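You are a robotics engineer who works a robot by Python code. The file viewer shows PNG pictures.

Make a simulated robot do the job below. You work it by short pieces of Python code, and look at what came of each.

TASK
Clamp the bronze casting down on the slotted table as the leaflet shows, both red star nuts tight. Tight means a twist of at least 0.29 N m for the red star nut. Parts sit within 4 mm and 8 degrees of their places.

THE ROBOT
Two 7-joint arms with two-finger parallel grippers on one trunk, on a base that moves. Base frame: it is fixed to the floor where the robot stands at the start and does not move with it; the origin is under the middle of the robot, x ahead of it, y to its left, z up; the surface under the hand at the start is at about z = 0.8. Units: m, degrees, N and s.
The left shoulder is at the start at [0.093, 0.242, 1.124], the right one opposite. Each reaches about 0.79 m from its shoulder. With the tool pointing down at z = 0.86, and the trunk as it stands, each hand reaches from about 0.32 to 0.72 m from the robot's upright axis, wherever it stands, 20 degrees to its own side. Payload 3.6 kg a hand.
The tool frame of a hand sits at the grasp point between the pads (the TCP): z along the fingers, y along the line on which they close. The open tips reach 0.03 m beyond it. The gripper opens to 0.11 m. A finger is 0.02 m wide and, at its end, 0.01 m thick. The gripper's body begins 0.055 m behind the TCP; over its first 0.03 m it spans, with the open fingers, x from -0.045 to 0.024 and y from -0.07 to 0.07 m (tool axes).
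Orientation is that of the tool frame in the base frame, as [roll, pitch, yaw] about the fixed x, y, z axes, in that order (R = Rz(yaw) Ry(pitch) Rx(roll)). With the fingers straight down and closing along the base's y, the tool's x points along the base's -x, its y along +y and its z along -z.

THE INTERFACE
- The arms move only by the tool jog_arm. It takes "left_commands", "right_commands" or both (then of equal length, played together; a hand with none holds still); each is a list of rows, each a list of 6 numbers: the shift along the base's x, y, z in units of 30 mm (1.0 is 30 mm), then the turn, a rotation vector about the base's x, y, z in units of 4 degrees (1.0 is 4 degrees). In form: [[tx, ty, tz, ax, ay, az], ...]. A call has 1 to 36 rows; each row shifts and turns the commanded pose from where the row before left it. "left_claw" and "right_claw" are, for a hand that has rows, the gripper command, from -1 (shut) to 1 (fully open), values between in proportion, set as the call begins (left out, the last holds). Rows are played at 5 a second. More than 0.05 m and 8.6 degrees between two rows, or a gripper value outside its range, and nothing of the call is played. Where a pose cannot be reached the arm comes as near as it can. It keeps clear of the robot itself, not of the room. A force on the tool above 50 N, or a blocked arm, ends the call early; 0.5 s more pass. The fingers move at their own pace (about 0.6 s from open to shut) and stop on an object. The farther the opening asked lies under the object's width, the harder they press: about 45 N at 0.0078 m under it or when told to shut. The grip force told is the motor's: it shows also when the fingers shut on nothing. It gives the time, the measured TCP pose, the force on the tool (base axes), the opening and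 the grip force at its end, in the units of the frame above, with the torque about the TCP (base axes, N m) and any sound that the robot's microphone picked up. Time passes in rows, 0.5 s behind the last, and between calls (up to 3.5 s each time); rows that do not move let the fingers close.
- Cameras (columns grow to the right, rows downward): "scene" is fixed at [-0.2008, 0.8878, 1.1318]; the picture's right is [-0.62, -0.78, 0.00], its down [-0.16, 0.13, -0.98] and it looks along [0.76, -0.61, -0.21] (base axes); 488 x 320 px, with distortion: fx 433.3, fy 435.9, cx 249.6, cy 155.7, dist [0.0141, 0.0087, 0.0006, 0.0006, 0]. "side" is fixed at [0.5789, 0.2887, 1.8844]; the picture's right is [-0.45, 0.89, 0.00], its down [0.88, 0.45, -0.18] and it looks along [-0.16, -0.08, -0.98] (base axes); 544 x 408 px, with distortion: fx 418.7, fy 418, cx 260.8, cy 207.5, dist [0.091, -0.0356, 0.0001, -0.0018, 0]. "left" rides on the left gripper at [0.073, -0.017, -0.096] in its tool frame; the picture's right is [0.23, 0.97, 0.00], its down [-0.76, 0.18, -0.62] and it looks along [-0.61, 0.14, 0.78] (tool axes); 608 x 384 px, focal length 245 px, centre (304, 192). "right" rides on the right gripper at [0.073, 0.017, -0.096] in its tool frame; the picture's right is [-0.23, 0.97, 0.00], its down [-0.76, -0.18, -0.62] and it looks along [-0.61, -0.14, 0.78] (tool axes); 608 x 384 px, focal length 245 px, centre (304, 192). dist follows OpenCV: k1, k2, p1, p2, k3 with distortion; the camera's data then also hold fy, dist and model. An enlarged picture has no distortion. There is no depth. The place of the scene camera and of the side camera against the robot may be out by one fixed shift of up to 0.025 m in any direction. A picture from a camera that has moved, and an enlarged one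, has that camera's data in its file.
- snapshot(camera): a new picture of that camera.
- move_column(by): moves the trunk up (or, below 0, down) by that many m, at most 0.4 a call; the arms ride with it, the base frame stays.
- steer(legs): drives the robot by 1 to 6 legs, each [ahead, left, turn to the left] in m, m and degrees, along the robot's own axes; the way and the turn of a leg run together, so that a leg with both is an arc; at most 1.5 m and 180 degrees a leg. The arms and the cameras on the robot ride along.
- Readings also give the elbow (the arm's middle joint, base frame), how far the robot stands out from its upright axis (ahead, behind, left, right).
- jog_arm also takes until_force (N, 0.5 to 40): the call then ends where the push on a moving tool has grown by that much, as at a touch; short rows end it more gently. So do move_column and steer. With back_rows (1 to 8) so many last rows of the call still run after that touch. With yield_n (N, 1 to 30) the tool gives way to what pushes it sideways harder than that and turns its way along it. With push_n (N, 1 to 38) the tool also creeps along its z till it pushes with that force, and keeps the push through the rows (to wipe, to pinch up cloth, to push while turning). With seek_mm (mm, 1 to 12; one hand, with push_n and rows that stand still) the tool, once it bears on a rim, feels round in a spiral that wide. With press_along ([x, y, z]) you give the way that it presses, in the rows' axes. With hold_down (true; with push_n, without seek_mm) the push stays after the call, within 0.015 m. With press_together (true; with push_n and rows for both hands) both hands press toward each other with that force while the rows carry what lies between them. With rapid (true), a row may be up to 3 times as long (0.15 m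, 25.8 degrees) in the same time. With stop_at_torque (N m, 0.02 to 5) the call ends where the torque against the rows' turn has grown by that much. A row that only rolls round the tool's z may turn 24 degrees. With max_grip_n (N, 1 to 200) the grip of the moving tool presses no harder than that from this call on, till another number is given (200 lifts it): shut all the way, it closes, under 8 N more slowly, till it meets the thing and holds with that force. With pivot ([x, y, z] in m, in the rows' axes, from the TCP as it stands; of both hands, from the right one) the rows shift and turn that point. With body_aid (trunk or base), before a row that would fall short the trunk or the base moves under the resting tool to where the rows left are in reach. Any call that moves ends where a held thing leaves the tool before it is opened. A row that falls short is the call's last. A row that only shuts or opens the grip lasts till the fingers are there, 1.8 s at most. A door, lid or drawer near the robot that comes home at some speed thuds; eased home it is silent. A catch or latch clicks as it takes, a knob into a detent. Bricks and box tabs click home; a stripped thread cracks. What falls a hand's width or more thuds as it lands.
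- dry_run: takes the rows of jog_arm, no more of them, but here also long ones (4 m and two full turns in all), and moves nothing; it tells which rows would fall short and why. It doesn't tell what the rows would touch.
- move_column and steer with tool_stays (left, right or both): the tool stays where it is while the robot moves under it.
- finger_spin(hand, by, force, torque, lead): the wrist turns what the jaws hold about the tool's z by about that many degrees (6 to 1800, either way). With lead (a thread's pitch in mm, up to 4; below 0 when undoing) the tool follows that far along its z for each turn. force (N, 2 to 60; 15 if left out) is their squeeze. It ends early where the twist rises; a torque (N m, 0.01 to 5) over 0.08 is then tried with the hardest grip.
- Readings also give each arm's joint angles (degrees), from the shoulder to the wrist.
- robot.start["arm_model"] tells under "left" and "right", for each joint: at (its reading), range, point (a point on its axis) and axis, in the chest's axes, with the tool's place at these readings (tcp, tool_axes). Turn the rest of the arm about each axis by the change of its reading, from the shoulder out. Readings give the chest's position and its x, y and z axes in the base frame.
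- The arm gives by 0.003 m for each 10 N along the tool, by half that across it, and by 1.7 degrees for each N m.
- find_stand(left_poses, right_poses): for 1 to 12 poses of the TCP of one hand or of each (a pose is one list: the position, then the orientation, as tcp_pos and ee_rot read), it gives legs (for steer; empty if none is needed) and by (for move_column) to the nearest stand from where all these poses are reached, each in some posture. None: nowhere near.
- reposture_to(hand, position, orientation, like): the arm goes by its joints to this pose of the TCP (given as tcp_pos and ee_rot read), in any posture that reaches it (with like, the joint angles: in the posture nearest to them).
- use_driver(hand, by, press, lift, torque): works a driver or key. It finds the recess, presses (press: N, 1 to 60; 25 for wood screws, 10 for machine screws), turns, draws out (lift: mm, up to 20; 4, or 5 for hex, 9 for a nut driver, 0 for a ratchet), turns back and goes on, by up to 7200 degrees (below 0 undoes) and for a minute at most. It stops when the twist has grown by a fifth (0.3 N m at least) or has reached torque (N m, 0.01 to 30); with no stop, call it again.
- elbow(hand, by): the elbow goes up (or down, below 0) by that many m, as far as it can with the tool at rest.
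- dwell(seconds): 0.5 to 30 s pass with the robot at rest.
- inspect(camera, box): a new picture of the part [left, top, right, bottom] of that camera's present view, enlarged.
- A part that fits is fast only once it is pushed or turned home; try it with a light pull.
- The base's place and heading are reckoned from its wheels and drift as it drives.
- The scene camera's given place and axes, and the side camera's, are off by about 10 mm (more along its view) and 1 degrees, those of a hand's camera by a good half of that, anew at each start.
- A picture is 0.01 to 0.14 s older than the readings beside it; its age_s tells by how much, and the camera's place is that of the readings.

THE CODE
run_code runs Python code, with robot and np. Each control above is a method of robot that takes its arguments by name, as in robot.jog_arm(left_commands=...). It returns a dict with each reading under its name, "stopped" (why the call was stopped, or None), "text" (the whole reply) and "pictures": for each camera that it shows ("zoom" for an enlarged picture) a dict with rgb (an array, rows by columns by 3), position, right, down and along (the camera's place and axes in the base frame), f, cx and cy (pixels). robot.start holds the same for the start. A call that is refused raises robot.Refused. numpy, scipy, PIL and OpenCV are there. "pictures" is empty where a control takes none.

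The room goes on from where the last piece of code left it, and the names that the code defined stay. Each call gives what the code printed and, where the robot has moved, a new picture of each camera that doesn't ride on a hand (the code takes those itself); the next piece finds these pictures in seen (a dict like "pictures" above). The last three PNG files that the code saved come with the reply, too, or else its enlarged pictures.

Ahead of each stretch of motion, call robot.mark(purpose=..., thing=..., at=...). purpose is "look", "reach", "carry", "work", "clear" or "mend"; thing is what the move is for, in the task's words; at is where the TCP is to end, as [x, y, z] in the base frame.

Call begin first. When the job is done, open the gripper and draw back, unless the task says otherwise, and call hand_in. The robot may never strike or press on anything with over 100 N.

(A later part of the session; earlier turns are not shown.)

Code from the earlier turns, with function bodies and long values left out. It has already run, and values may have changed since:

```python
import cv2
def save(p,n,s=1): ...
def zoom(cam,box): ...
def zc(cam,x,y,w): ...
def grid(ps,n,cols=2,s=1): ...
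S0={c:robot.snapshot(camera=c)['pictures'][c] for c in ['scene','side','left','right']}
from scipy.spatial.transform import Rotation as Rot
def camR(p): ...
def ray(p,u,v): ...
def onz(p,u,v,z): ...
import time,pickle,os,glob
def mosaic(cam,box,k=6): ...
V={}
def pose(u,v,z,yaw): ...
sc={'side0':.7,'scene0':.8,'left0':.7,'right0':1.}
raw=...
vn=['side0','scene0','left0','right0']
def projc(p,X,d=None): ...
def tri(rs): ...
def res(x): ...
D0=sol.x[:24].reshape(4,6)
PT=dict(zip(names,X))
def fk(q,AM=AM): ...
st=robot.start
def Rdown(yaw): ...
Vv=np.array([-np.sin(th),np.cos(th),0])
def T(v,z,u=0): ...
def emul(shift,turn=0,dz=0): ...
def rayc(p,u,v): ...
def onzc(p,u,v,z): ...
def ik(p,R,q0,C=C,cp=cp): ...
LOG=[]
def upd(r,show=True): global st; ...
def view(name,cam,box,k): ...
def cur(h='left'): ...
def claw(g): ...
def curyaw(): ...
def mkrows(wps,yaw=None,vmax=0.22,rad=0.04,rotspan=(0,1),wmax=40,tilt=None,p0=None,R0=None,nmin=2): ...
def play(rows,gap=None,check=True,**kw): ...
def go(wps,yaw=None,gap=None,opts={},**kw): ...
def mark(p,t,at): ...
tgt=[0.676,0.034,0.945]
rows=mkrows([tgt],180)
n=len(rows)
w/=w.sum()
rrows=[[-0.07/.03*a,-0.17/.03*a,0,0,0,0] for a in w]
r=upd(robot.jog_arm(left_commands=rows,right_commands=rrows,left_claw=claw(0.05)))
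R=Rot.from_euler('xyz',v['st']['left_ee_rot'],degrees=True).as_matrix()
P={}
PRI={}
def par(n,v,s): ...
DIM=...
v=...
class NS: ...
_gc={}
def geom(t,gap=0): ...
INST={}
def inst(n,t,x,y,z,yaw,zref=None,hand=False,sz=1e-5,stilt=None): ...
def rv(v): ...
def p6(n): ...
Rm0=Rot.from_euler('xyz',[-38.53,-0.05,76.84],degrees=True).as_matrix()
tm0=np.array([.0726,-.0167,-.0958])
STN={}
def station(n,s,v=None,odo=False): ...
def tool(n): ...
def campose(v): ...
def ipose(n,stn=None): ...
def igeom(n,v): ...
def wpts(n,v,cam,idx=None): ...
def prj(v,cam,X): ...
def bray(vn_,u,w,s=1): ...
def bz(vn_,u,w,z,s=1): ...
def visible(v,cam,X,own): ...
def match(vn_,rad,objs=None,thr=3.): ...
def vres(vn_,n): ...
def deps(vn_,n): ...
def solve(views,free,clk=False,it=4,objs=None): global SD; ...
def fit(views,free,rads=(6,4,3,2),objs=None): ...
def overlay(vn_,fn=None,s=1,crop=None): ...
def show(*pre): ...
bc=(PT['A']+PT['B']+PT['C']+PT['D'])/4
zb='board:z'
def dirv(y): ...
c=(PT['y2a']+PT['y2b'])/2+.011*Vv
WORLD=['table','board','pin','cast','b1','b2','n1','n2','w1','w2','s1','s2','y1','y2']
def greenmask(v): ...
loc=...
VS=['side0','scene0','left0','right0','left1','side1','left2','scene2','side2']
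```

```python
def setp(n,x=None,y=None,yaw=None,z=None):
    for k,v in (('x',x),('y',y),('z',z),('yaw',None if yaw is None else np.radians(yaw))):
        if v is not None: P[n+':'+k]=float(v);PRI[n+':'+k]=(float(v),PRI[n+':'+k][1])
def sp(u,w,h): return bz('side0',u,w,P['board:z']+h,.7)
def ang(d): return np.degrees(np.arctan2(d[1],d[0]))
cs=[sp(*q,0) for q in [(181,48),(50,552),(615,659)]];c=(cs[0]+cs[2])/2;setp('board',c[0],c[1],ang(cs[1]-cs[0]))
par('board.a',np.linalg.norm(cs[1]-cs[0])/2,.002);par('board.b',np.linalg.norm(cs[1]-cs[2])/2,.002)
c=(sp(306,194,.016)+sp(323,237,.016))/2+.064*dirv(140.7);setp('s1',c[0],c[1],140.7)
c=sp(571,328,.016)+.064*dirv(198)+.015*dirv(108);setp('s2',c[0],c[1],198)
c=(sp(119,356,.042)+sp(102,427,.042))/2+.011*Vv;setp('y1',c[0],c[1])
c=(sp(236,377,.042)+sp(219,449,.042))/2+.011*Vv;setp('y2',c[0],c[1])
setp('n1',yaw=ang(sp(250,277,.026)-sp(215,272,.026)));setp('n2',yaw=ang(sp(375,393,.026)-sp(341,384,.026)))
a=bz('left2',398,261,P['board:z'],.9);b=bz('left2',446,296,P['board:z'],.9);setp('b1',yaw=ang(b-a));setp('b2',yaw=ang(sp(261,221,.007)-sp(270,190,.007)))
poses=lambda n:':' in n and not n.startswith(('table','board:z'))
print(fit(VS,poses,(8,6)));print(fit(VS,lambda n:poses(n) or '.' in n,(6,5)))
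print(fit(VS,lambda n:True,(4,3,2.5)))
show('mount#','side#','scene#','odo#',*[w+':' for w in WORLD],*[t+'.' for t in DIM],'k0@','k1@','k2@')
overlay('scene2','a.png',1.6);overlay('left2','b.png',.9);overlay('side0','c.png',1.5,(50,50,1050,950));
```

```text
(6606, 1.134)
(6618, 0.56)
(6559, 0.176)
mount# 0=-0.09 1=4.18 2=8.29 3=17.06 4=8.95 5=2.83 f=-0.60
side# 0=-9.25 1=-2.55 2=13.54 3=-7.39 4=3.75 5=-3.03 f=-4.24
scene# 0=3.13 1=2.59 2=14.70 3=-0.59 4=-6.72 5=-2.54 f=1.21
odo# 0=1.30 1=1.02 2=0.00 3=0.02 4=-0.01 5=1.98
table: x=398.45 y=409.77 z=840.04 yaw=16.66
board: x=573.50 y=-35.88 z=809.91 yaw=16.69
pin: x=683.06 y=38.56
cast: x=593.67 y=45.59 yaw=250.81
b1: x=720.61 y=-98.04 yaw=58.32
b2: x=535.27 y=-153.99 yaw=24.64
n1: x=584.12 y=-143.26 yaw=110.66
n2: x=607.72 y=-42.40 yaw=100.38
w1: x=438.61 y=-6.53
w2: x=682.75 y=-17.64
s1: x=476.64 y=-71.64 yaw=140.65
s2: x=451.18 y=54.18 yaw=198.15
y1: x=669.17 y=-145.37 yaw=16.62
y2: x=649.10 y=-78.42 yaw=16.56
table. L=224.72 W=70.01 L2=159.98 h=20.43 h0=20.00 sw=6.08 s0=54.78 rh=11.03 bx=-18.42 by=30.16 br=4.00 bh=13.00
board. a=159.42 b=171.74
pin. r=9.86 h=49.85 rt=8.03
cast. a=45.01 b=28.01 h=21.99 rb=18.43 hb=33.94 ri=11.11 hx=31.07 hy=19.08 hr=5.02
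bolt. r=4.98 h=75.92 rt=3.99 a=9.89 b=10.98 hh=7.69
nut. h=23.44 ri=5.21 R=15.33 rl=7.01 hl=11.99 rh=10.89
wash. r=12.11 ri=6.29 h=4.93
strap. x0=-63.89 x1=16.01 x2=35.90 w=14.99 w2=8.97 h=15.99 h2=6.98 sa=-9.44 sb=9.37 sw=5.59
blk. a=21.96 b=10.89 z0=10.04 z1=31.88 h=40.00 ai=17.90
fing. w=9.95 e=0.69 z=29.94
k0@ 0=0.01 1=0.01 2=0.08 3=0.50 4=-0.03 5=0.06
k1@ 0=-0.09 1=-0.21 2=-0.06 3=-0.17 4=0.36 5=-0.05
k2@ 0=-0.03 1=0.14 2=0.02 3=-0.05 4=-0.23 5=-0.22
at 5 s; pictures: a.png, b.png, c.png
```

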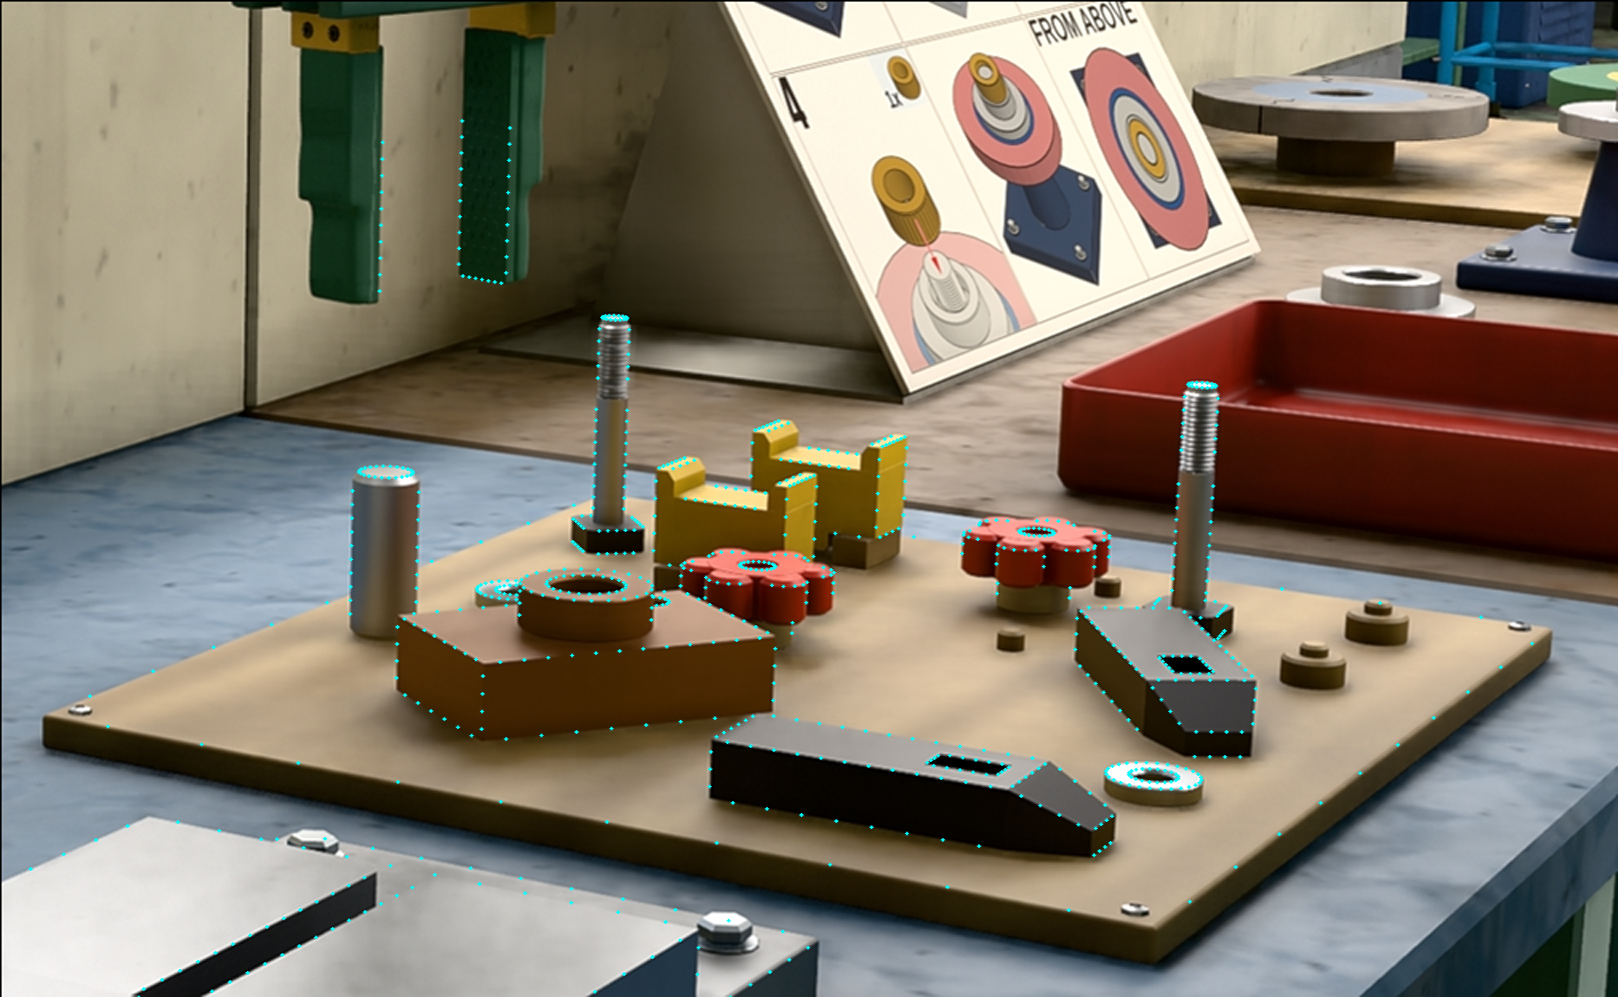

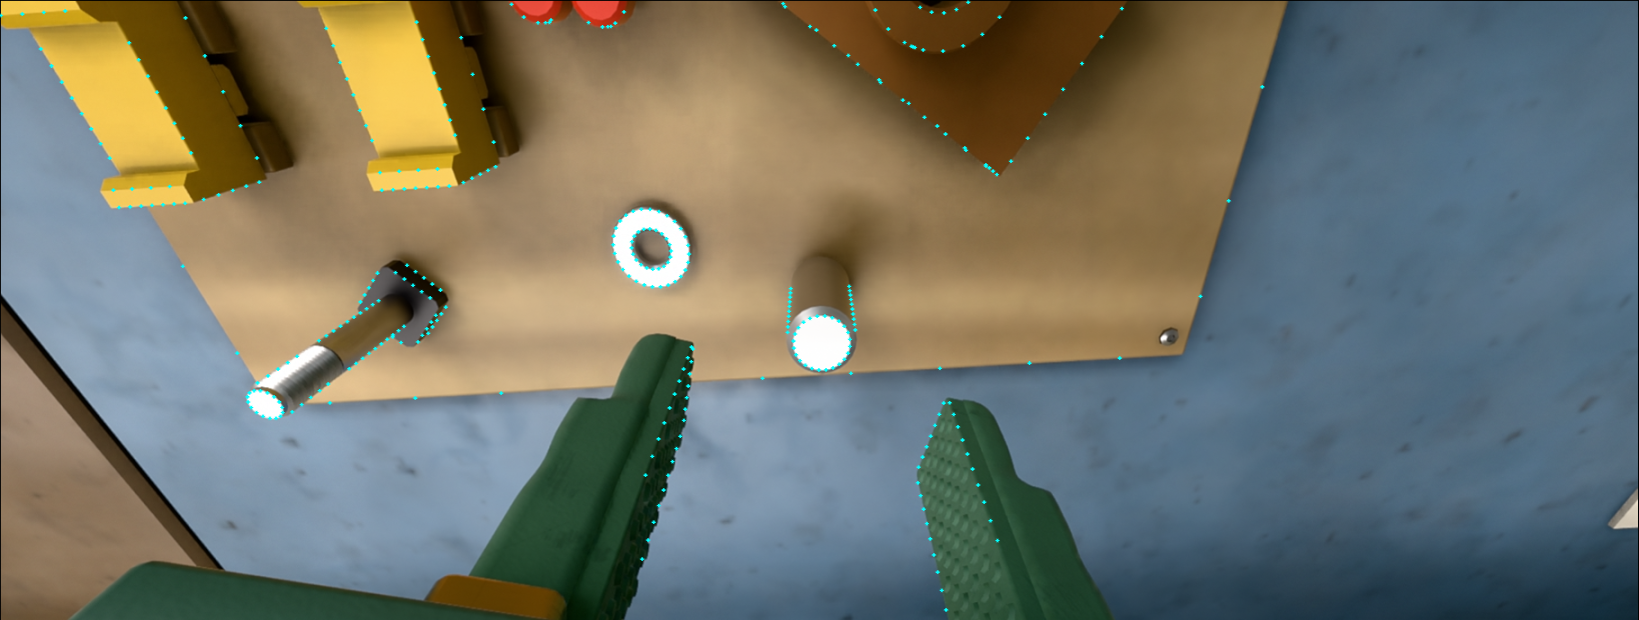

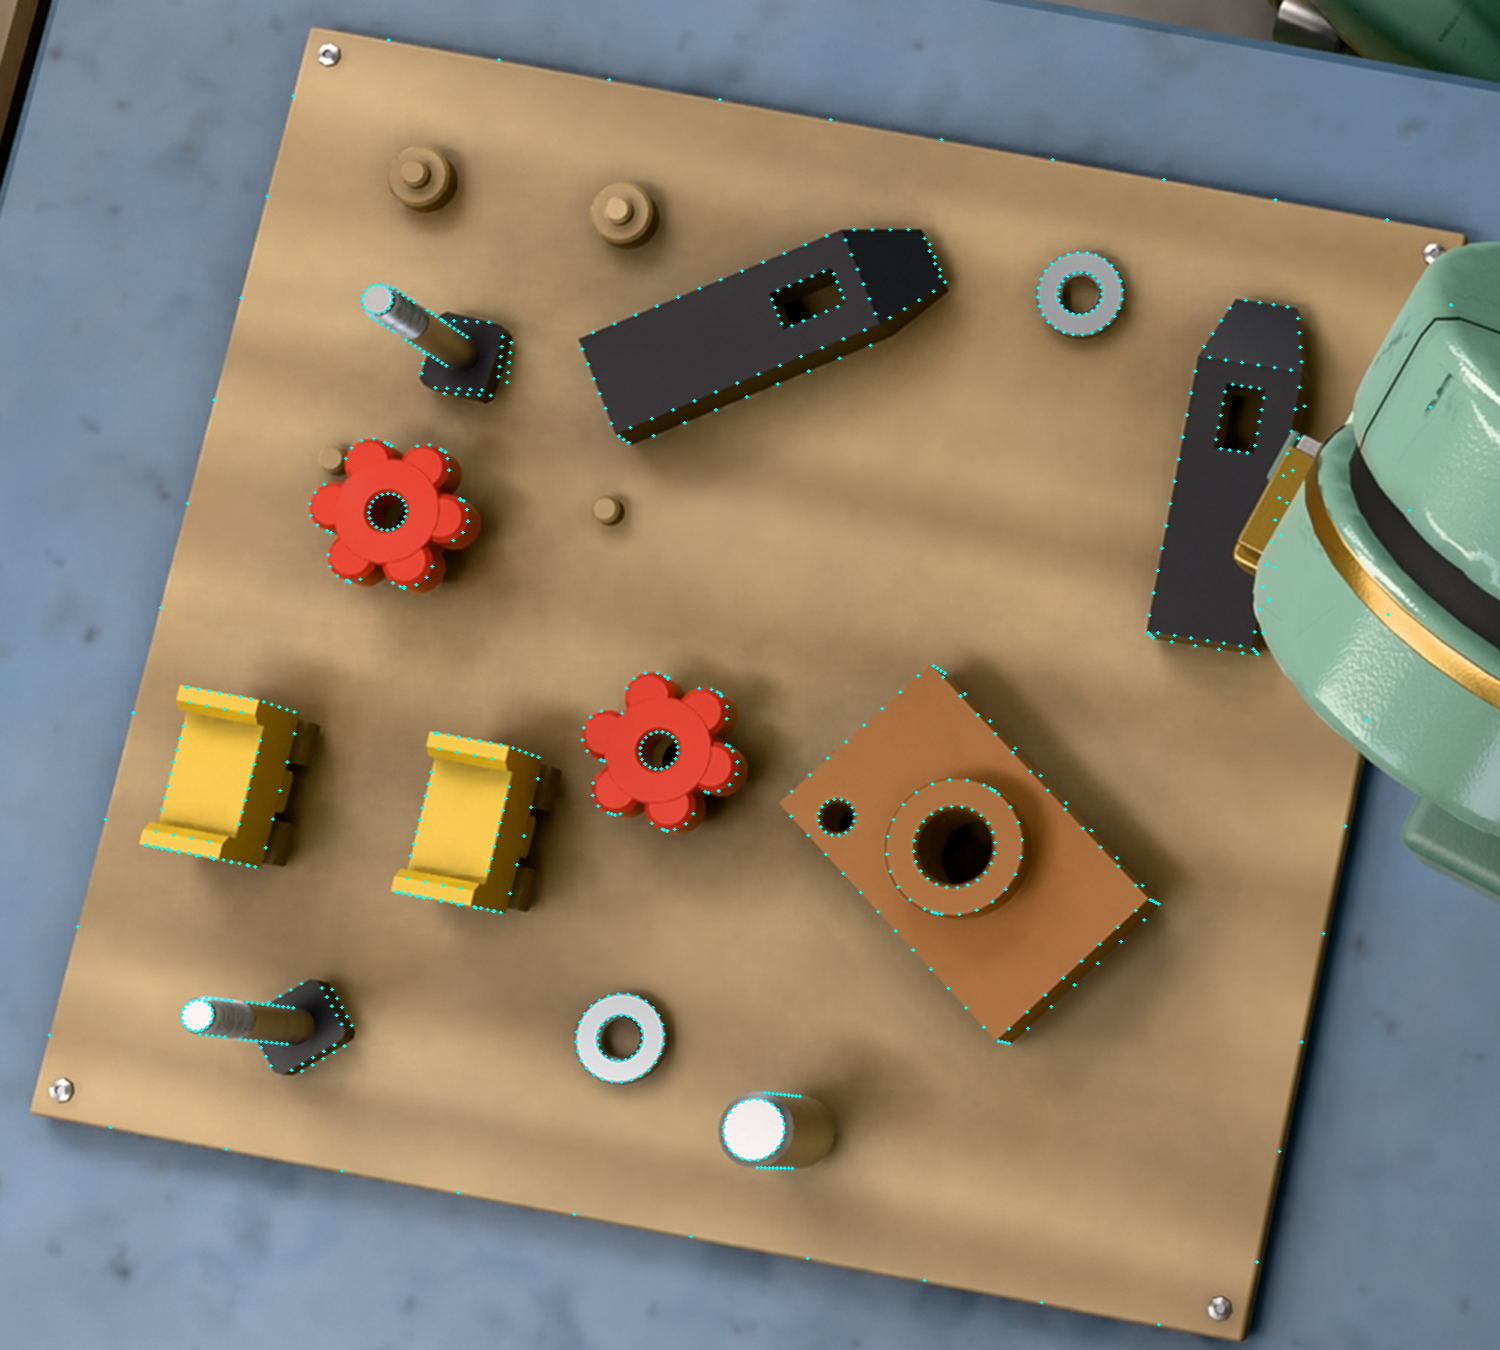

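```python
print(tool('k2')[0]-tool('k1')[0],tool('k2')[0])
EST=[tool('k2')[0],Rot.from_matrix(tool('k2')[1])]
def cur(h='left'): return EST[0].copy(),EST[1]
def reading():
    v=robot.snapshot(camera='left')['pictures']['left']
    p=np.array(st['left_tcp_pos']);R=Rot.from_euler('xyz',st['left_ee_rot'],degrees=True).as_matrix()
    R=rv(Rot.from_matrix(camR(v)@Rm0.T@R.T).as_rotvec()/2)@R;return (p+v['position']-R@tm0)/2,Rot.from_matrix(R)
def track(rows=None):
    p,R=reading()
    if rows is not None:
        pp=EST[0]+np.sum(rows,0)[:3]*.03;Rp=EST[1]
        for r_ in rows: Rp=Rot.from_rotvec(np.radians(np.array(r_[3:])*4))*Rp
        e=p-pp;er=(R*Rp.inv()).as_rotvec();print('  read-pred mm',(e*1000).round(2),'deg',np.degrees(er).round(2))
        if np.linalg.norm(e)<.0015: p=pp+e*.5
        if np.linalg.norm(er)<.005: R=Rot.from_rotvec(er*.5)*Rp
    EST[:]=[p,R]
def play(rows,gap=None,check=True,**kw):
    if check:
        rr=rows
        while len(rr)>36:
            a=np.array(rr+([[0]*6] if len(rr)%2 else []));rr=(a[0::2]+a[1::2]).tolist()
        d=robot.dry_run(left_commands=rr)
        if 'every row is in reach' not in d['text']: raise Exception(d['text'])
    for i in range(0,len(rows),36):
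        k=dict(kw)
        if gap is not None and i==0: k['left_claw']=claw(gap)
        r=upd(robot.jog_arm(left_commands=rows[i:i+36],**k))
        if r['stopped']: break
    track(None if r['stopped'] else rows)
    return r
def grip(gap,n=1,**kw): return play([[0.]*6]*n,gap,check=False,**kw)
def ip(n,z=None):
    p=ipose(n)[0]
    if z is not None:p[2]=z
    return p
def T(v,z,u=0):
    p,R=ipose('table');p=p+R@[u,v,0];p[2]=z;return p
def toT(p):
    q,R=ipose('table');return R.T@(np.array(p)-q)*1000
KN=[2];ALLV=list(VS)
def look(objs,scene=True,lbox=(0,0,608,260),k=3,sbox=None,side=None):
    KN[0]+=1;n='k%d'%KN[0];out=[]
    v=view('left%d'%KN[0],'left',lbox,k);station(n,v['st'],v);v['stn']=n;v['objs']=list(objs)+['fing'];out.append('left%d'%KN[0])
    if scene:
        if sbox is None:
            c=projc(S0['scene'],STN[n]['p']-[0,0,.03],p6('scene#'))[0];sbox=[c[0]-75,c[1]-50,c[0]+75,c[1]+50]
        v=view('scene%d'%KN[0],'scene',sbox,6);v['stn']=n;v['objs']=list(objs)+['fing'];out.append('scene%d'%KN[0])
    if side is not None:
        v=view('side%d'%KN[0],'side',side,6);v['stn']=n;v['objs']=list(objs);greenmask(v);out.append('side%d'%KN[0])
    for f in glob.glob('*_zoom.png'): os.remove(f)
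    return n,out
g=ip('pin',.868);mark('reach','locating pin',g)
go([ip('pin',.905),g],180,vmax=.12,rad=.015)
grip(0)
n,vs=look(WORLD);print(fit(vs,lambda q:q.startswith(n+'@'),(8,5,3),objs=[w for w in WORLD if w!='pin']+['fing']));show(n+'@');print(tool(n)[0])
grid([overlay(vs[0],s=.8),overlay(vs[1],s=1.4)],'a.png',1)
```

```text
[ 0.0611 -0.0126 -0.2052] [0.6752 0.034  0.9458]
t 6.1 pos [0.6817, 0.0372, 0.8683] rot [-179.8, 0.1, 179.8] F [0.9, 0.4, 0.1] T [0.03, -0.04, -0.04] gap 0.0501 grip 0.1 q [97.3, 35.5, -94.9, 83.3, 117.3, -98.3, 77.8] STOP: None {"left joints allow a turn about the tool's z of": [260.0, -100.0]}
  read-pred mm [-1.01 -1.09  0.28] deg [-0.18 -0.08 -0.28]
t 7.0 pos [0.6815, 0.037, 0.868] rot [-179.8, 0.1, 179.8] F [0.5, -0.5, 0.4] T [0.02, 0.02, -0.02] gap 0.0001 grip 34.1 q [97.2, 35.5, -94.9, 83.4, 117.3, -98.3, 77.8] STOP: None {'left_mean force': [0.15, -0.27, -0.25], 'right_mean force': [-0.05, -0.28, 0.03], "left joints allow a turn about the tool's z of": [260.0, -100.0]}
  read-pred mm [-0.2  -0.19 -0.3 ] deg [0.   0.   0.01]
(770, 0.249)
k3@ 0=-0.51 1=1.17 2=-0.02 3=0.45 4=-0.38 5=-0.82
[0.6813 0.0384 0.8679]
at 7 s; pictures: scene, side, a.png
```

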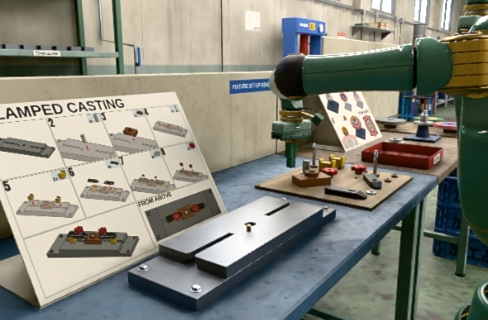

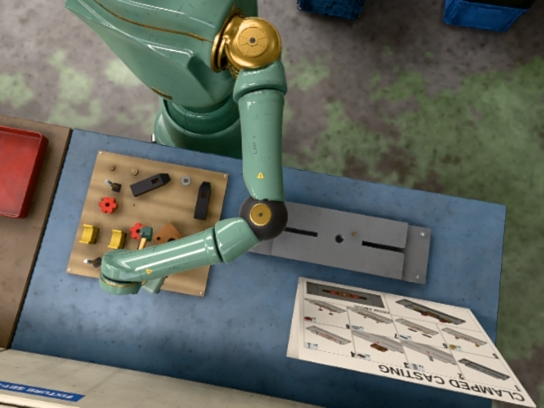

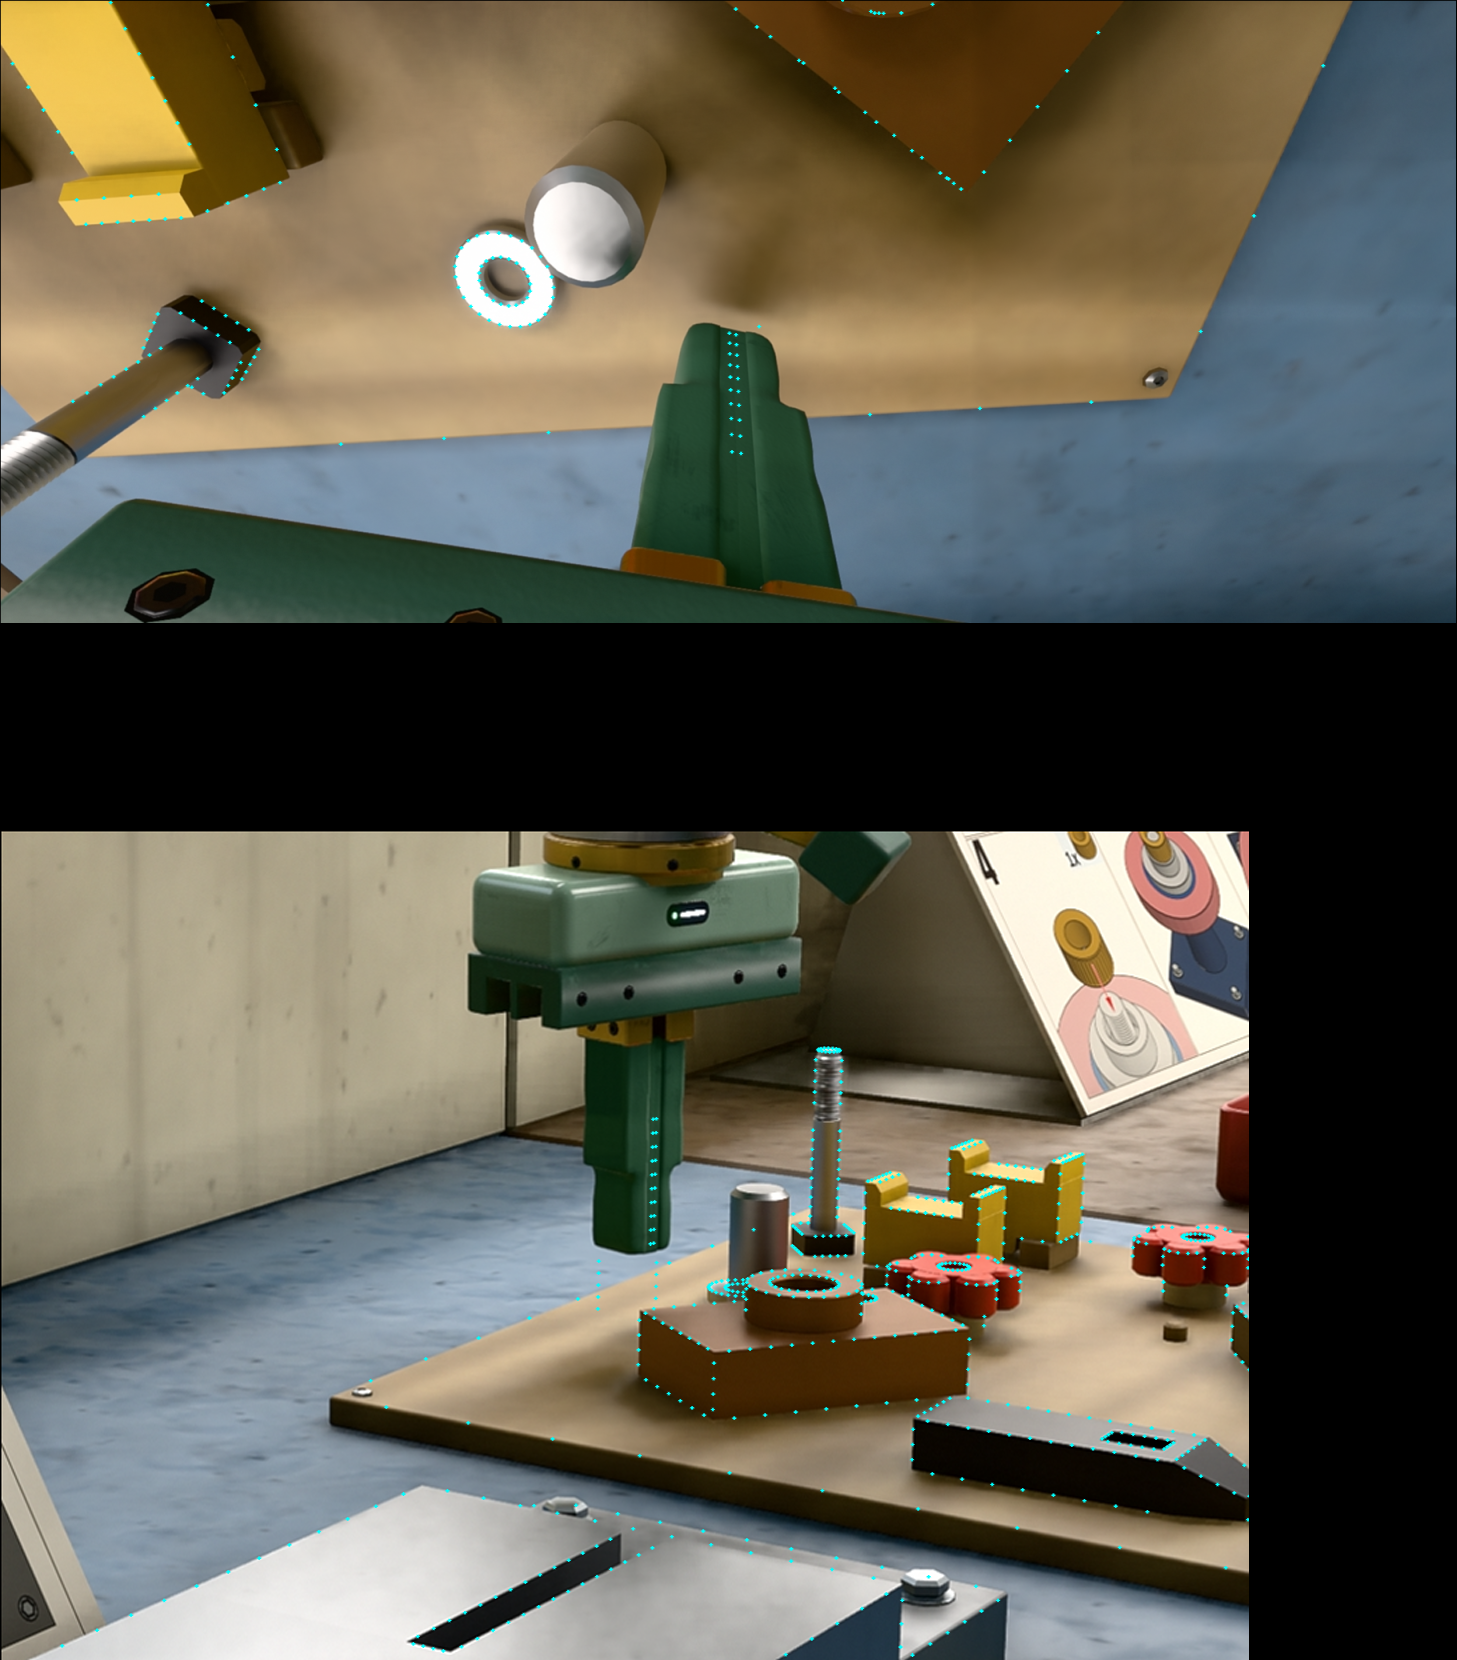

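```python
print(LOG[-2]['text'][-300:]);print(LOG[-1]['text'])
c=bz('left3',582,231,.860,.8);print(c)
inst('pinB','pin',c[0],c[1],0,0,zb,sz=.002,stilt=.05)
WORLD=[w if w!='pin' else 'pinB' for w in WORLD]
for k in vs: V[k]['objs']=WORLD+['fing']
print(fit(vs,lambda q:q.startswith((n+'@','pinB:')),(8,5,3),objs=WORLD));show('pinB:',n+'@')
z1=zc('left',305,175,150);z2=zc('scene',295,160,60);z3=zc('left',250,100,200)
grid([z1,z2,z3,overlay(vs[0],s=.7,crop=(450,80,1300,620))],'a.png',2,1.3)
```

```text
rn about the tool's z of: [260.0, -100.0]
trunk travel left (down, up): [-0.241, 0.522]
robot x, y, heading: [0.1085, -0.1694, 0.2]
stands out: [0.629, 0.309, 0.468, 0.582]
chest position: [0.1814, -0.1698, 1.1282]
chest axes: [[0.9786, 0.002, -0.2059], [-0.0021, 1.0, 0.0], [0.2059, 0.0004, 0.9786]]
time: 7.0
left_tcp_pos: [0.6815, 0.037, 0.868]
left_ee_rot: [-179.8, 0.1, 179.8]
left_ft_force: [0.5, -0.5, 0.4]
left_mean force: [0.15, -0.27, -0.25]
left_wrist_torque: [0.02, 0.02, -0.02]
left_finger_gap: 0.0001
left_grasp_force: 34.1
left_joint angles: [97.2, 35.5, -94.9, 83.4, 117.3, -98.3, 77.8]
left_elbow: [0.4677, 0.2298, 1.0995]
right_tcp_pos: [0.4345, -0.4497, 1.1542]
right_ee_rot: [-179.9, -0.2, 180.0]
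right_ft_force: [-0.1, 0.0, -0.3]
right_mean force: [-0.05, -0.28, 0.03]
right_wrist_torque: [0.01, -0.02, 0.01]
right_finger_gap: 0.1099
right_grasp_force: 0.1
right_joint angles: [154.5, 66.2, -100.7, 126.5, -101.2, 136.4, -166.8]
right_elbow: [0.2987, -0.6811, 1.2406]
left joints allow a turn about the tool's z of: [260.0, -100.0]
trunk travel left (down, up): [-0.241, 0.522]
robot x, y, heading: [0.1085, -0.1694, 0.2]
stands out: [0.629, 0.309, 0.468, 0.582]
chest position: [0.1814, -0.1698, 1.1282]
chest axes: [[0.9786, 0.002, -0.2059], [-0.0021, 1.0, 0.0], [0.2059, 0.0004, 0.9786]]
[0.6505 0.0078 0.86  ]
(820, 0.241)
pinB: x=650.39 y=8.25 z=0.12 rx=0.36 ry=0.78
k3@ 0=-0.51 1=1.17 2=-0.01 3=0.46 4=-0.34 5=-0.87
at 7 s; pictures: a.png
```

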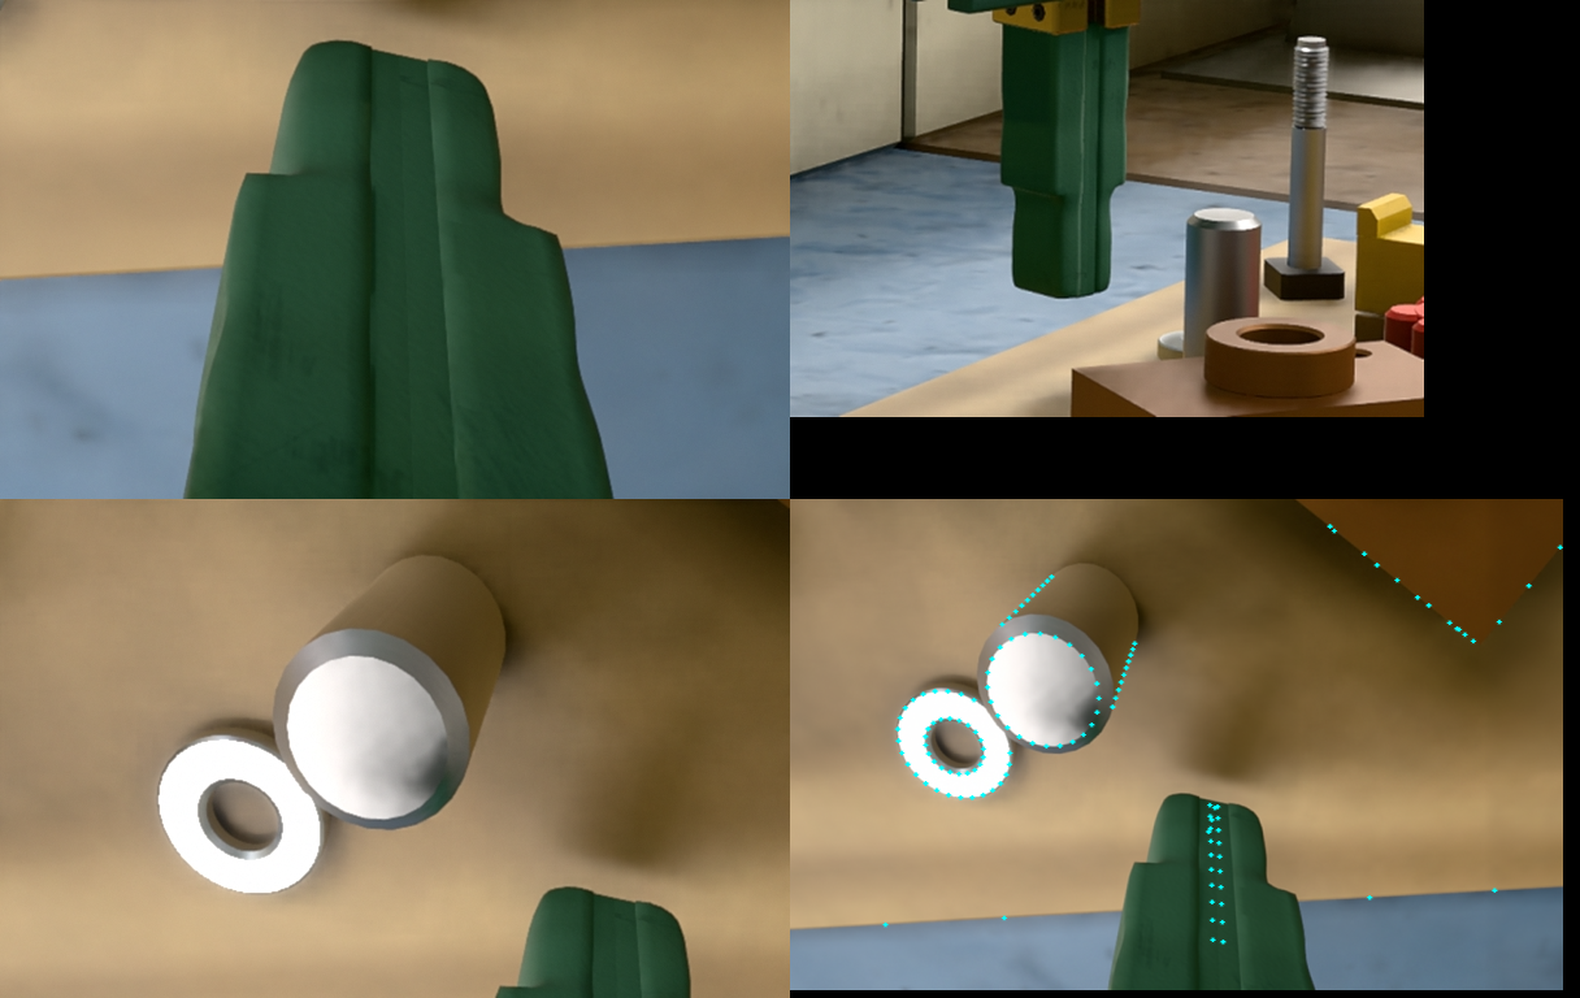

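```python
inst('pinB','pin',.6504,.00825,0,0,zb)
n,vs=look(WORLD);print(fit(vs,lambda q:q.startswith((n+'@','pinB:')),(8,5,3),objs=WORLD));show('pinB:',n+'@');ALLV+=vs
def sync(n): EST[:]=[tool(n)[0],Rot.from_matrix(tool(n)[1])]
sync(n)
assert np.linalg.norm(ip('pinB')[:2]-[.6504,.00825])<.002
g=ip('pinB',.868);mark('mend','locating pin',g)
go([[.681,g[1]+.002,.870],g],180,gap=.056,vmax=.05,rad=.016)
n,vs=look(WORLD);print(fit(vs,lambda q:q.startswith((n+'@')),(8,5,3),objs=WORLD));show(n+'@');print(tool(n)[0],g);sync(n)
grid([overlay(vs[0],s=.8),overlay(vs[1],s=1.1)],'a.png',1)
```

```text
(805, 0.245)
pinB: x=650.97 y=8.02
k4@ 0=-0.51 1=1.16 2=-0.02 3=0.48 4=-0.32 5=-0.80
t 8.8 pos [0.6503, 0.0076, 0.8685] rot [-179.8, 0.0, -179.8] F [-0.2, 0.4, 0.6] T [-0.01, 0.01, -0.01] gap 0.0562 grip 0.1 q [98.1, 35.3, -96.5, 91.7, 116.5, -97.6, 86.6] STOP: None {"left joints allow a turn about the tool's z of": [280.0, -90.0]}
  read-pred mm [ 0.17 -0.4   0.14] deg [-0.17 -0.02  0.18]
(1078, 0.282)
k5@ 0=0.42 1=0.66 2=0.65 3=0.23 4=-0.72 5=-0.42
[0.6516 0.0083 0.8688] [0.651 0.008 0.868]
at 9 s; pictures: scene, side, a.png
```

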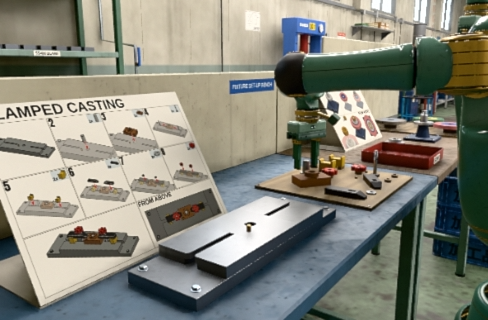

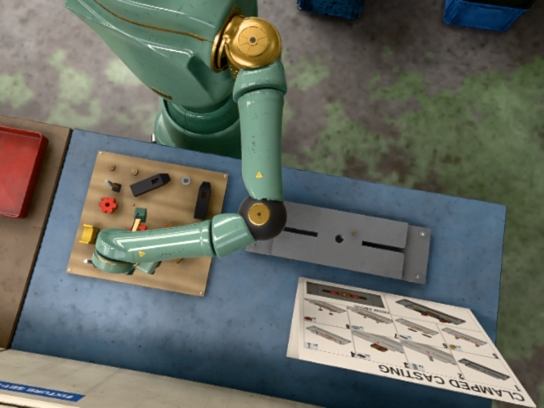

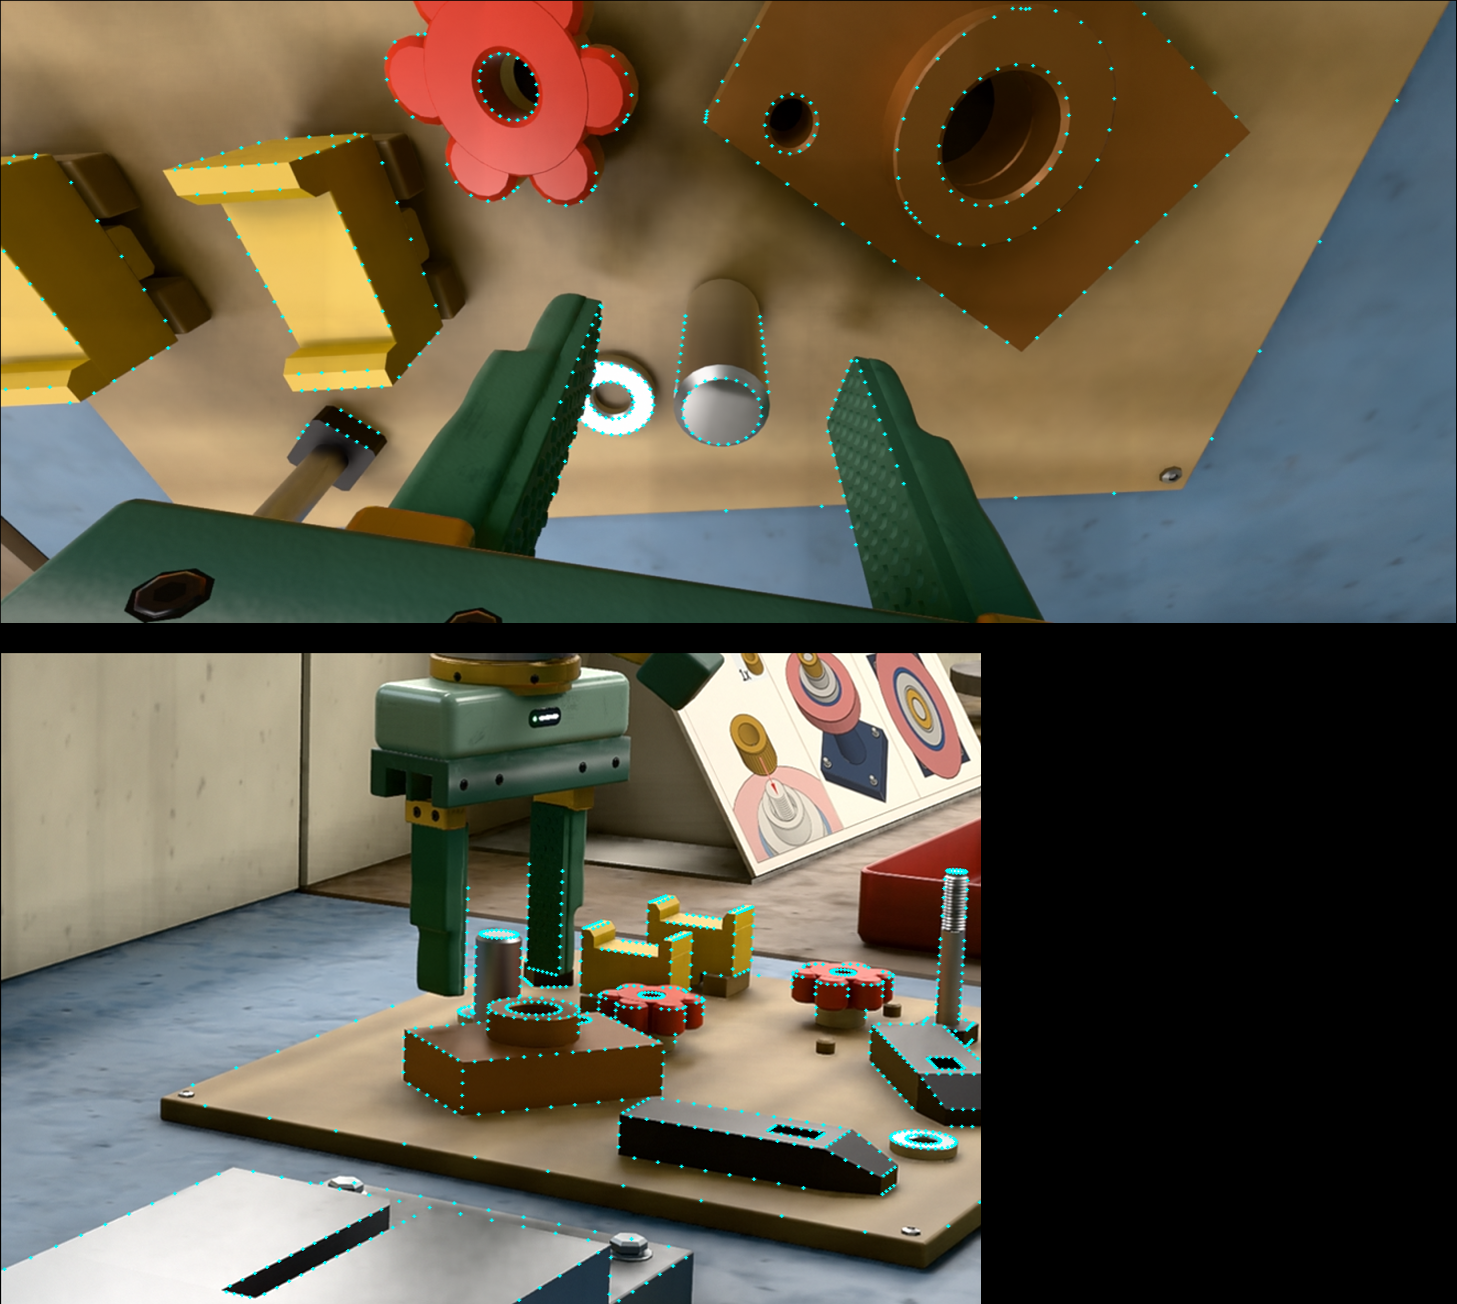

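```python
ALLV+=vs
mark('reach','locating pin',EST[0])
grip(0,2,max_grip_n=20)
assert .016<st['left_finger_gap']<.021
def inhand(name,src,stilt=.03):
    p,R=ipose(src);tp,tR=EST[0],EST[1].as_matrix()@np.diag([1,-1,-1]);l=tR.T@(p-tp);Rl=tR.T@R
    inst(name,INST[src]['t'],l[0],0,l[2],ang(Rl[:,0]),hand=True,stilt=stilt)
    for k,s_ in (('x',.001),('y',.0005),('z',.0007)): PRI[name+':'+k]=(P[name+':'+k],s_)
    global WORLD;WORLD=[w for w in WORLD if w!=src];show(name+':')
inhand('pinH','pinB')
g=T(0,.911);mark('carry','locating pin',T(0,.879))
p=cur()[0]
go([[p[0],p[1],.95],T(0,.95),g],196.66,rad=.05)
n,vs=look(WORLD+['pinH']);print(fit(vs,lambda q:q.startswith((n+'@','pinH:')),(8,5,3)));show(n+'@','pinH:');print(tool(n)[0],g);sync(n)
print(toT(ipose('pinH',n)[0]),ipose('pinH',n)[1][:,2])
grid([overlay(vs[0],s=.8),overlay(vs[1],s=1.1)],'a.png',1)
```

```text
t 11.5 pos [0.6513, 0.0074, 0.8688] rot [-180.0, -0.2, -179.7] F [-0.1, -0.2, 0.4] T [0.01, 0.02, -0.02] gap 0.0191 grip 16.9 q [98.2, 35.1, -96.6, 91.6, 116.8, -97.9, 86.8] STOP: None {'left_mean force': [-0.06, -0.01, -0.09], 'right_mean force': [-0.01, -0.03, 0.05], "left joints allow a turn about the tool's z of": [280.0, -90.0]}
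  read-pred mm [-0.26 -0.9  -0.14] deg [0.2  0.32 0.07]
pinH: x=0.19 y=0.00 z=-58.80 rx=0.00 ry=0.00
t 14.9 pos [0.3982, 0.4098, 0.9115] rot [-179.9, 0.0, -163.6] F [-0.2, -0.5, -0.5] T [0.04, 0.0, -0.02] gap 0.0191 grip 17.3 q [114.8, 112.4, -102.8, 110.2, 121.2, -111.1, 50.7] STOP: None {"left joints allow a turn about the tool's z of": [250.0, -130.0]}
  read-pred mm [-0.64  0.48  0.02] deg [-0.02  0.04 -0.34]
(610, 0.171)
k6@ 0=0.24 1=0.53 2=0.27 3=-0.25 4=0.23 5=0.24
pinH: x=-0.07 y=0.07 z=-58.42 rx=0.22 ry=-0.31
[0.3981 0.4108 0.9113] [0.3984 0.4098 0.911 ]
[-0.0827  0.9892 12.8343] [0.005  0.0058 1.    ]
at 15 s; pictures: scene, side, a.png
```

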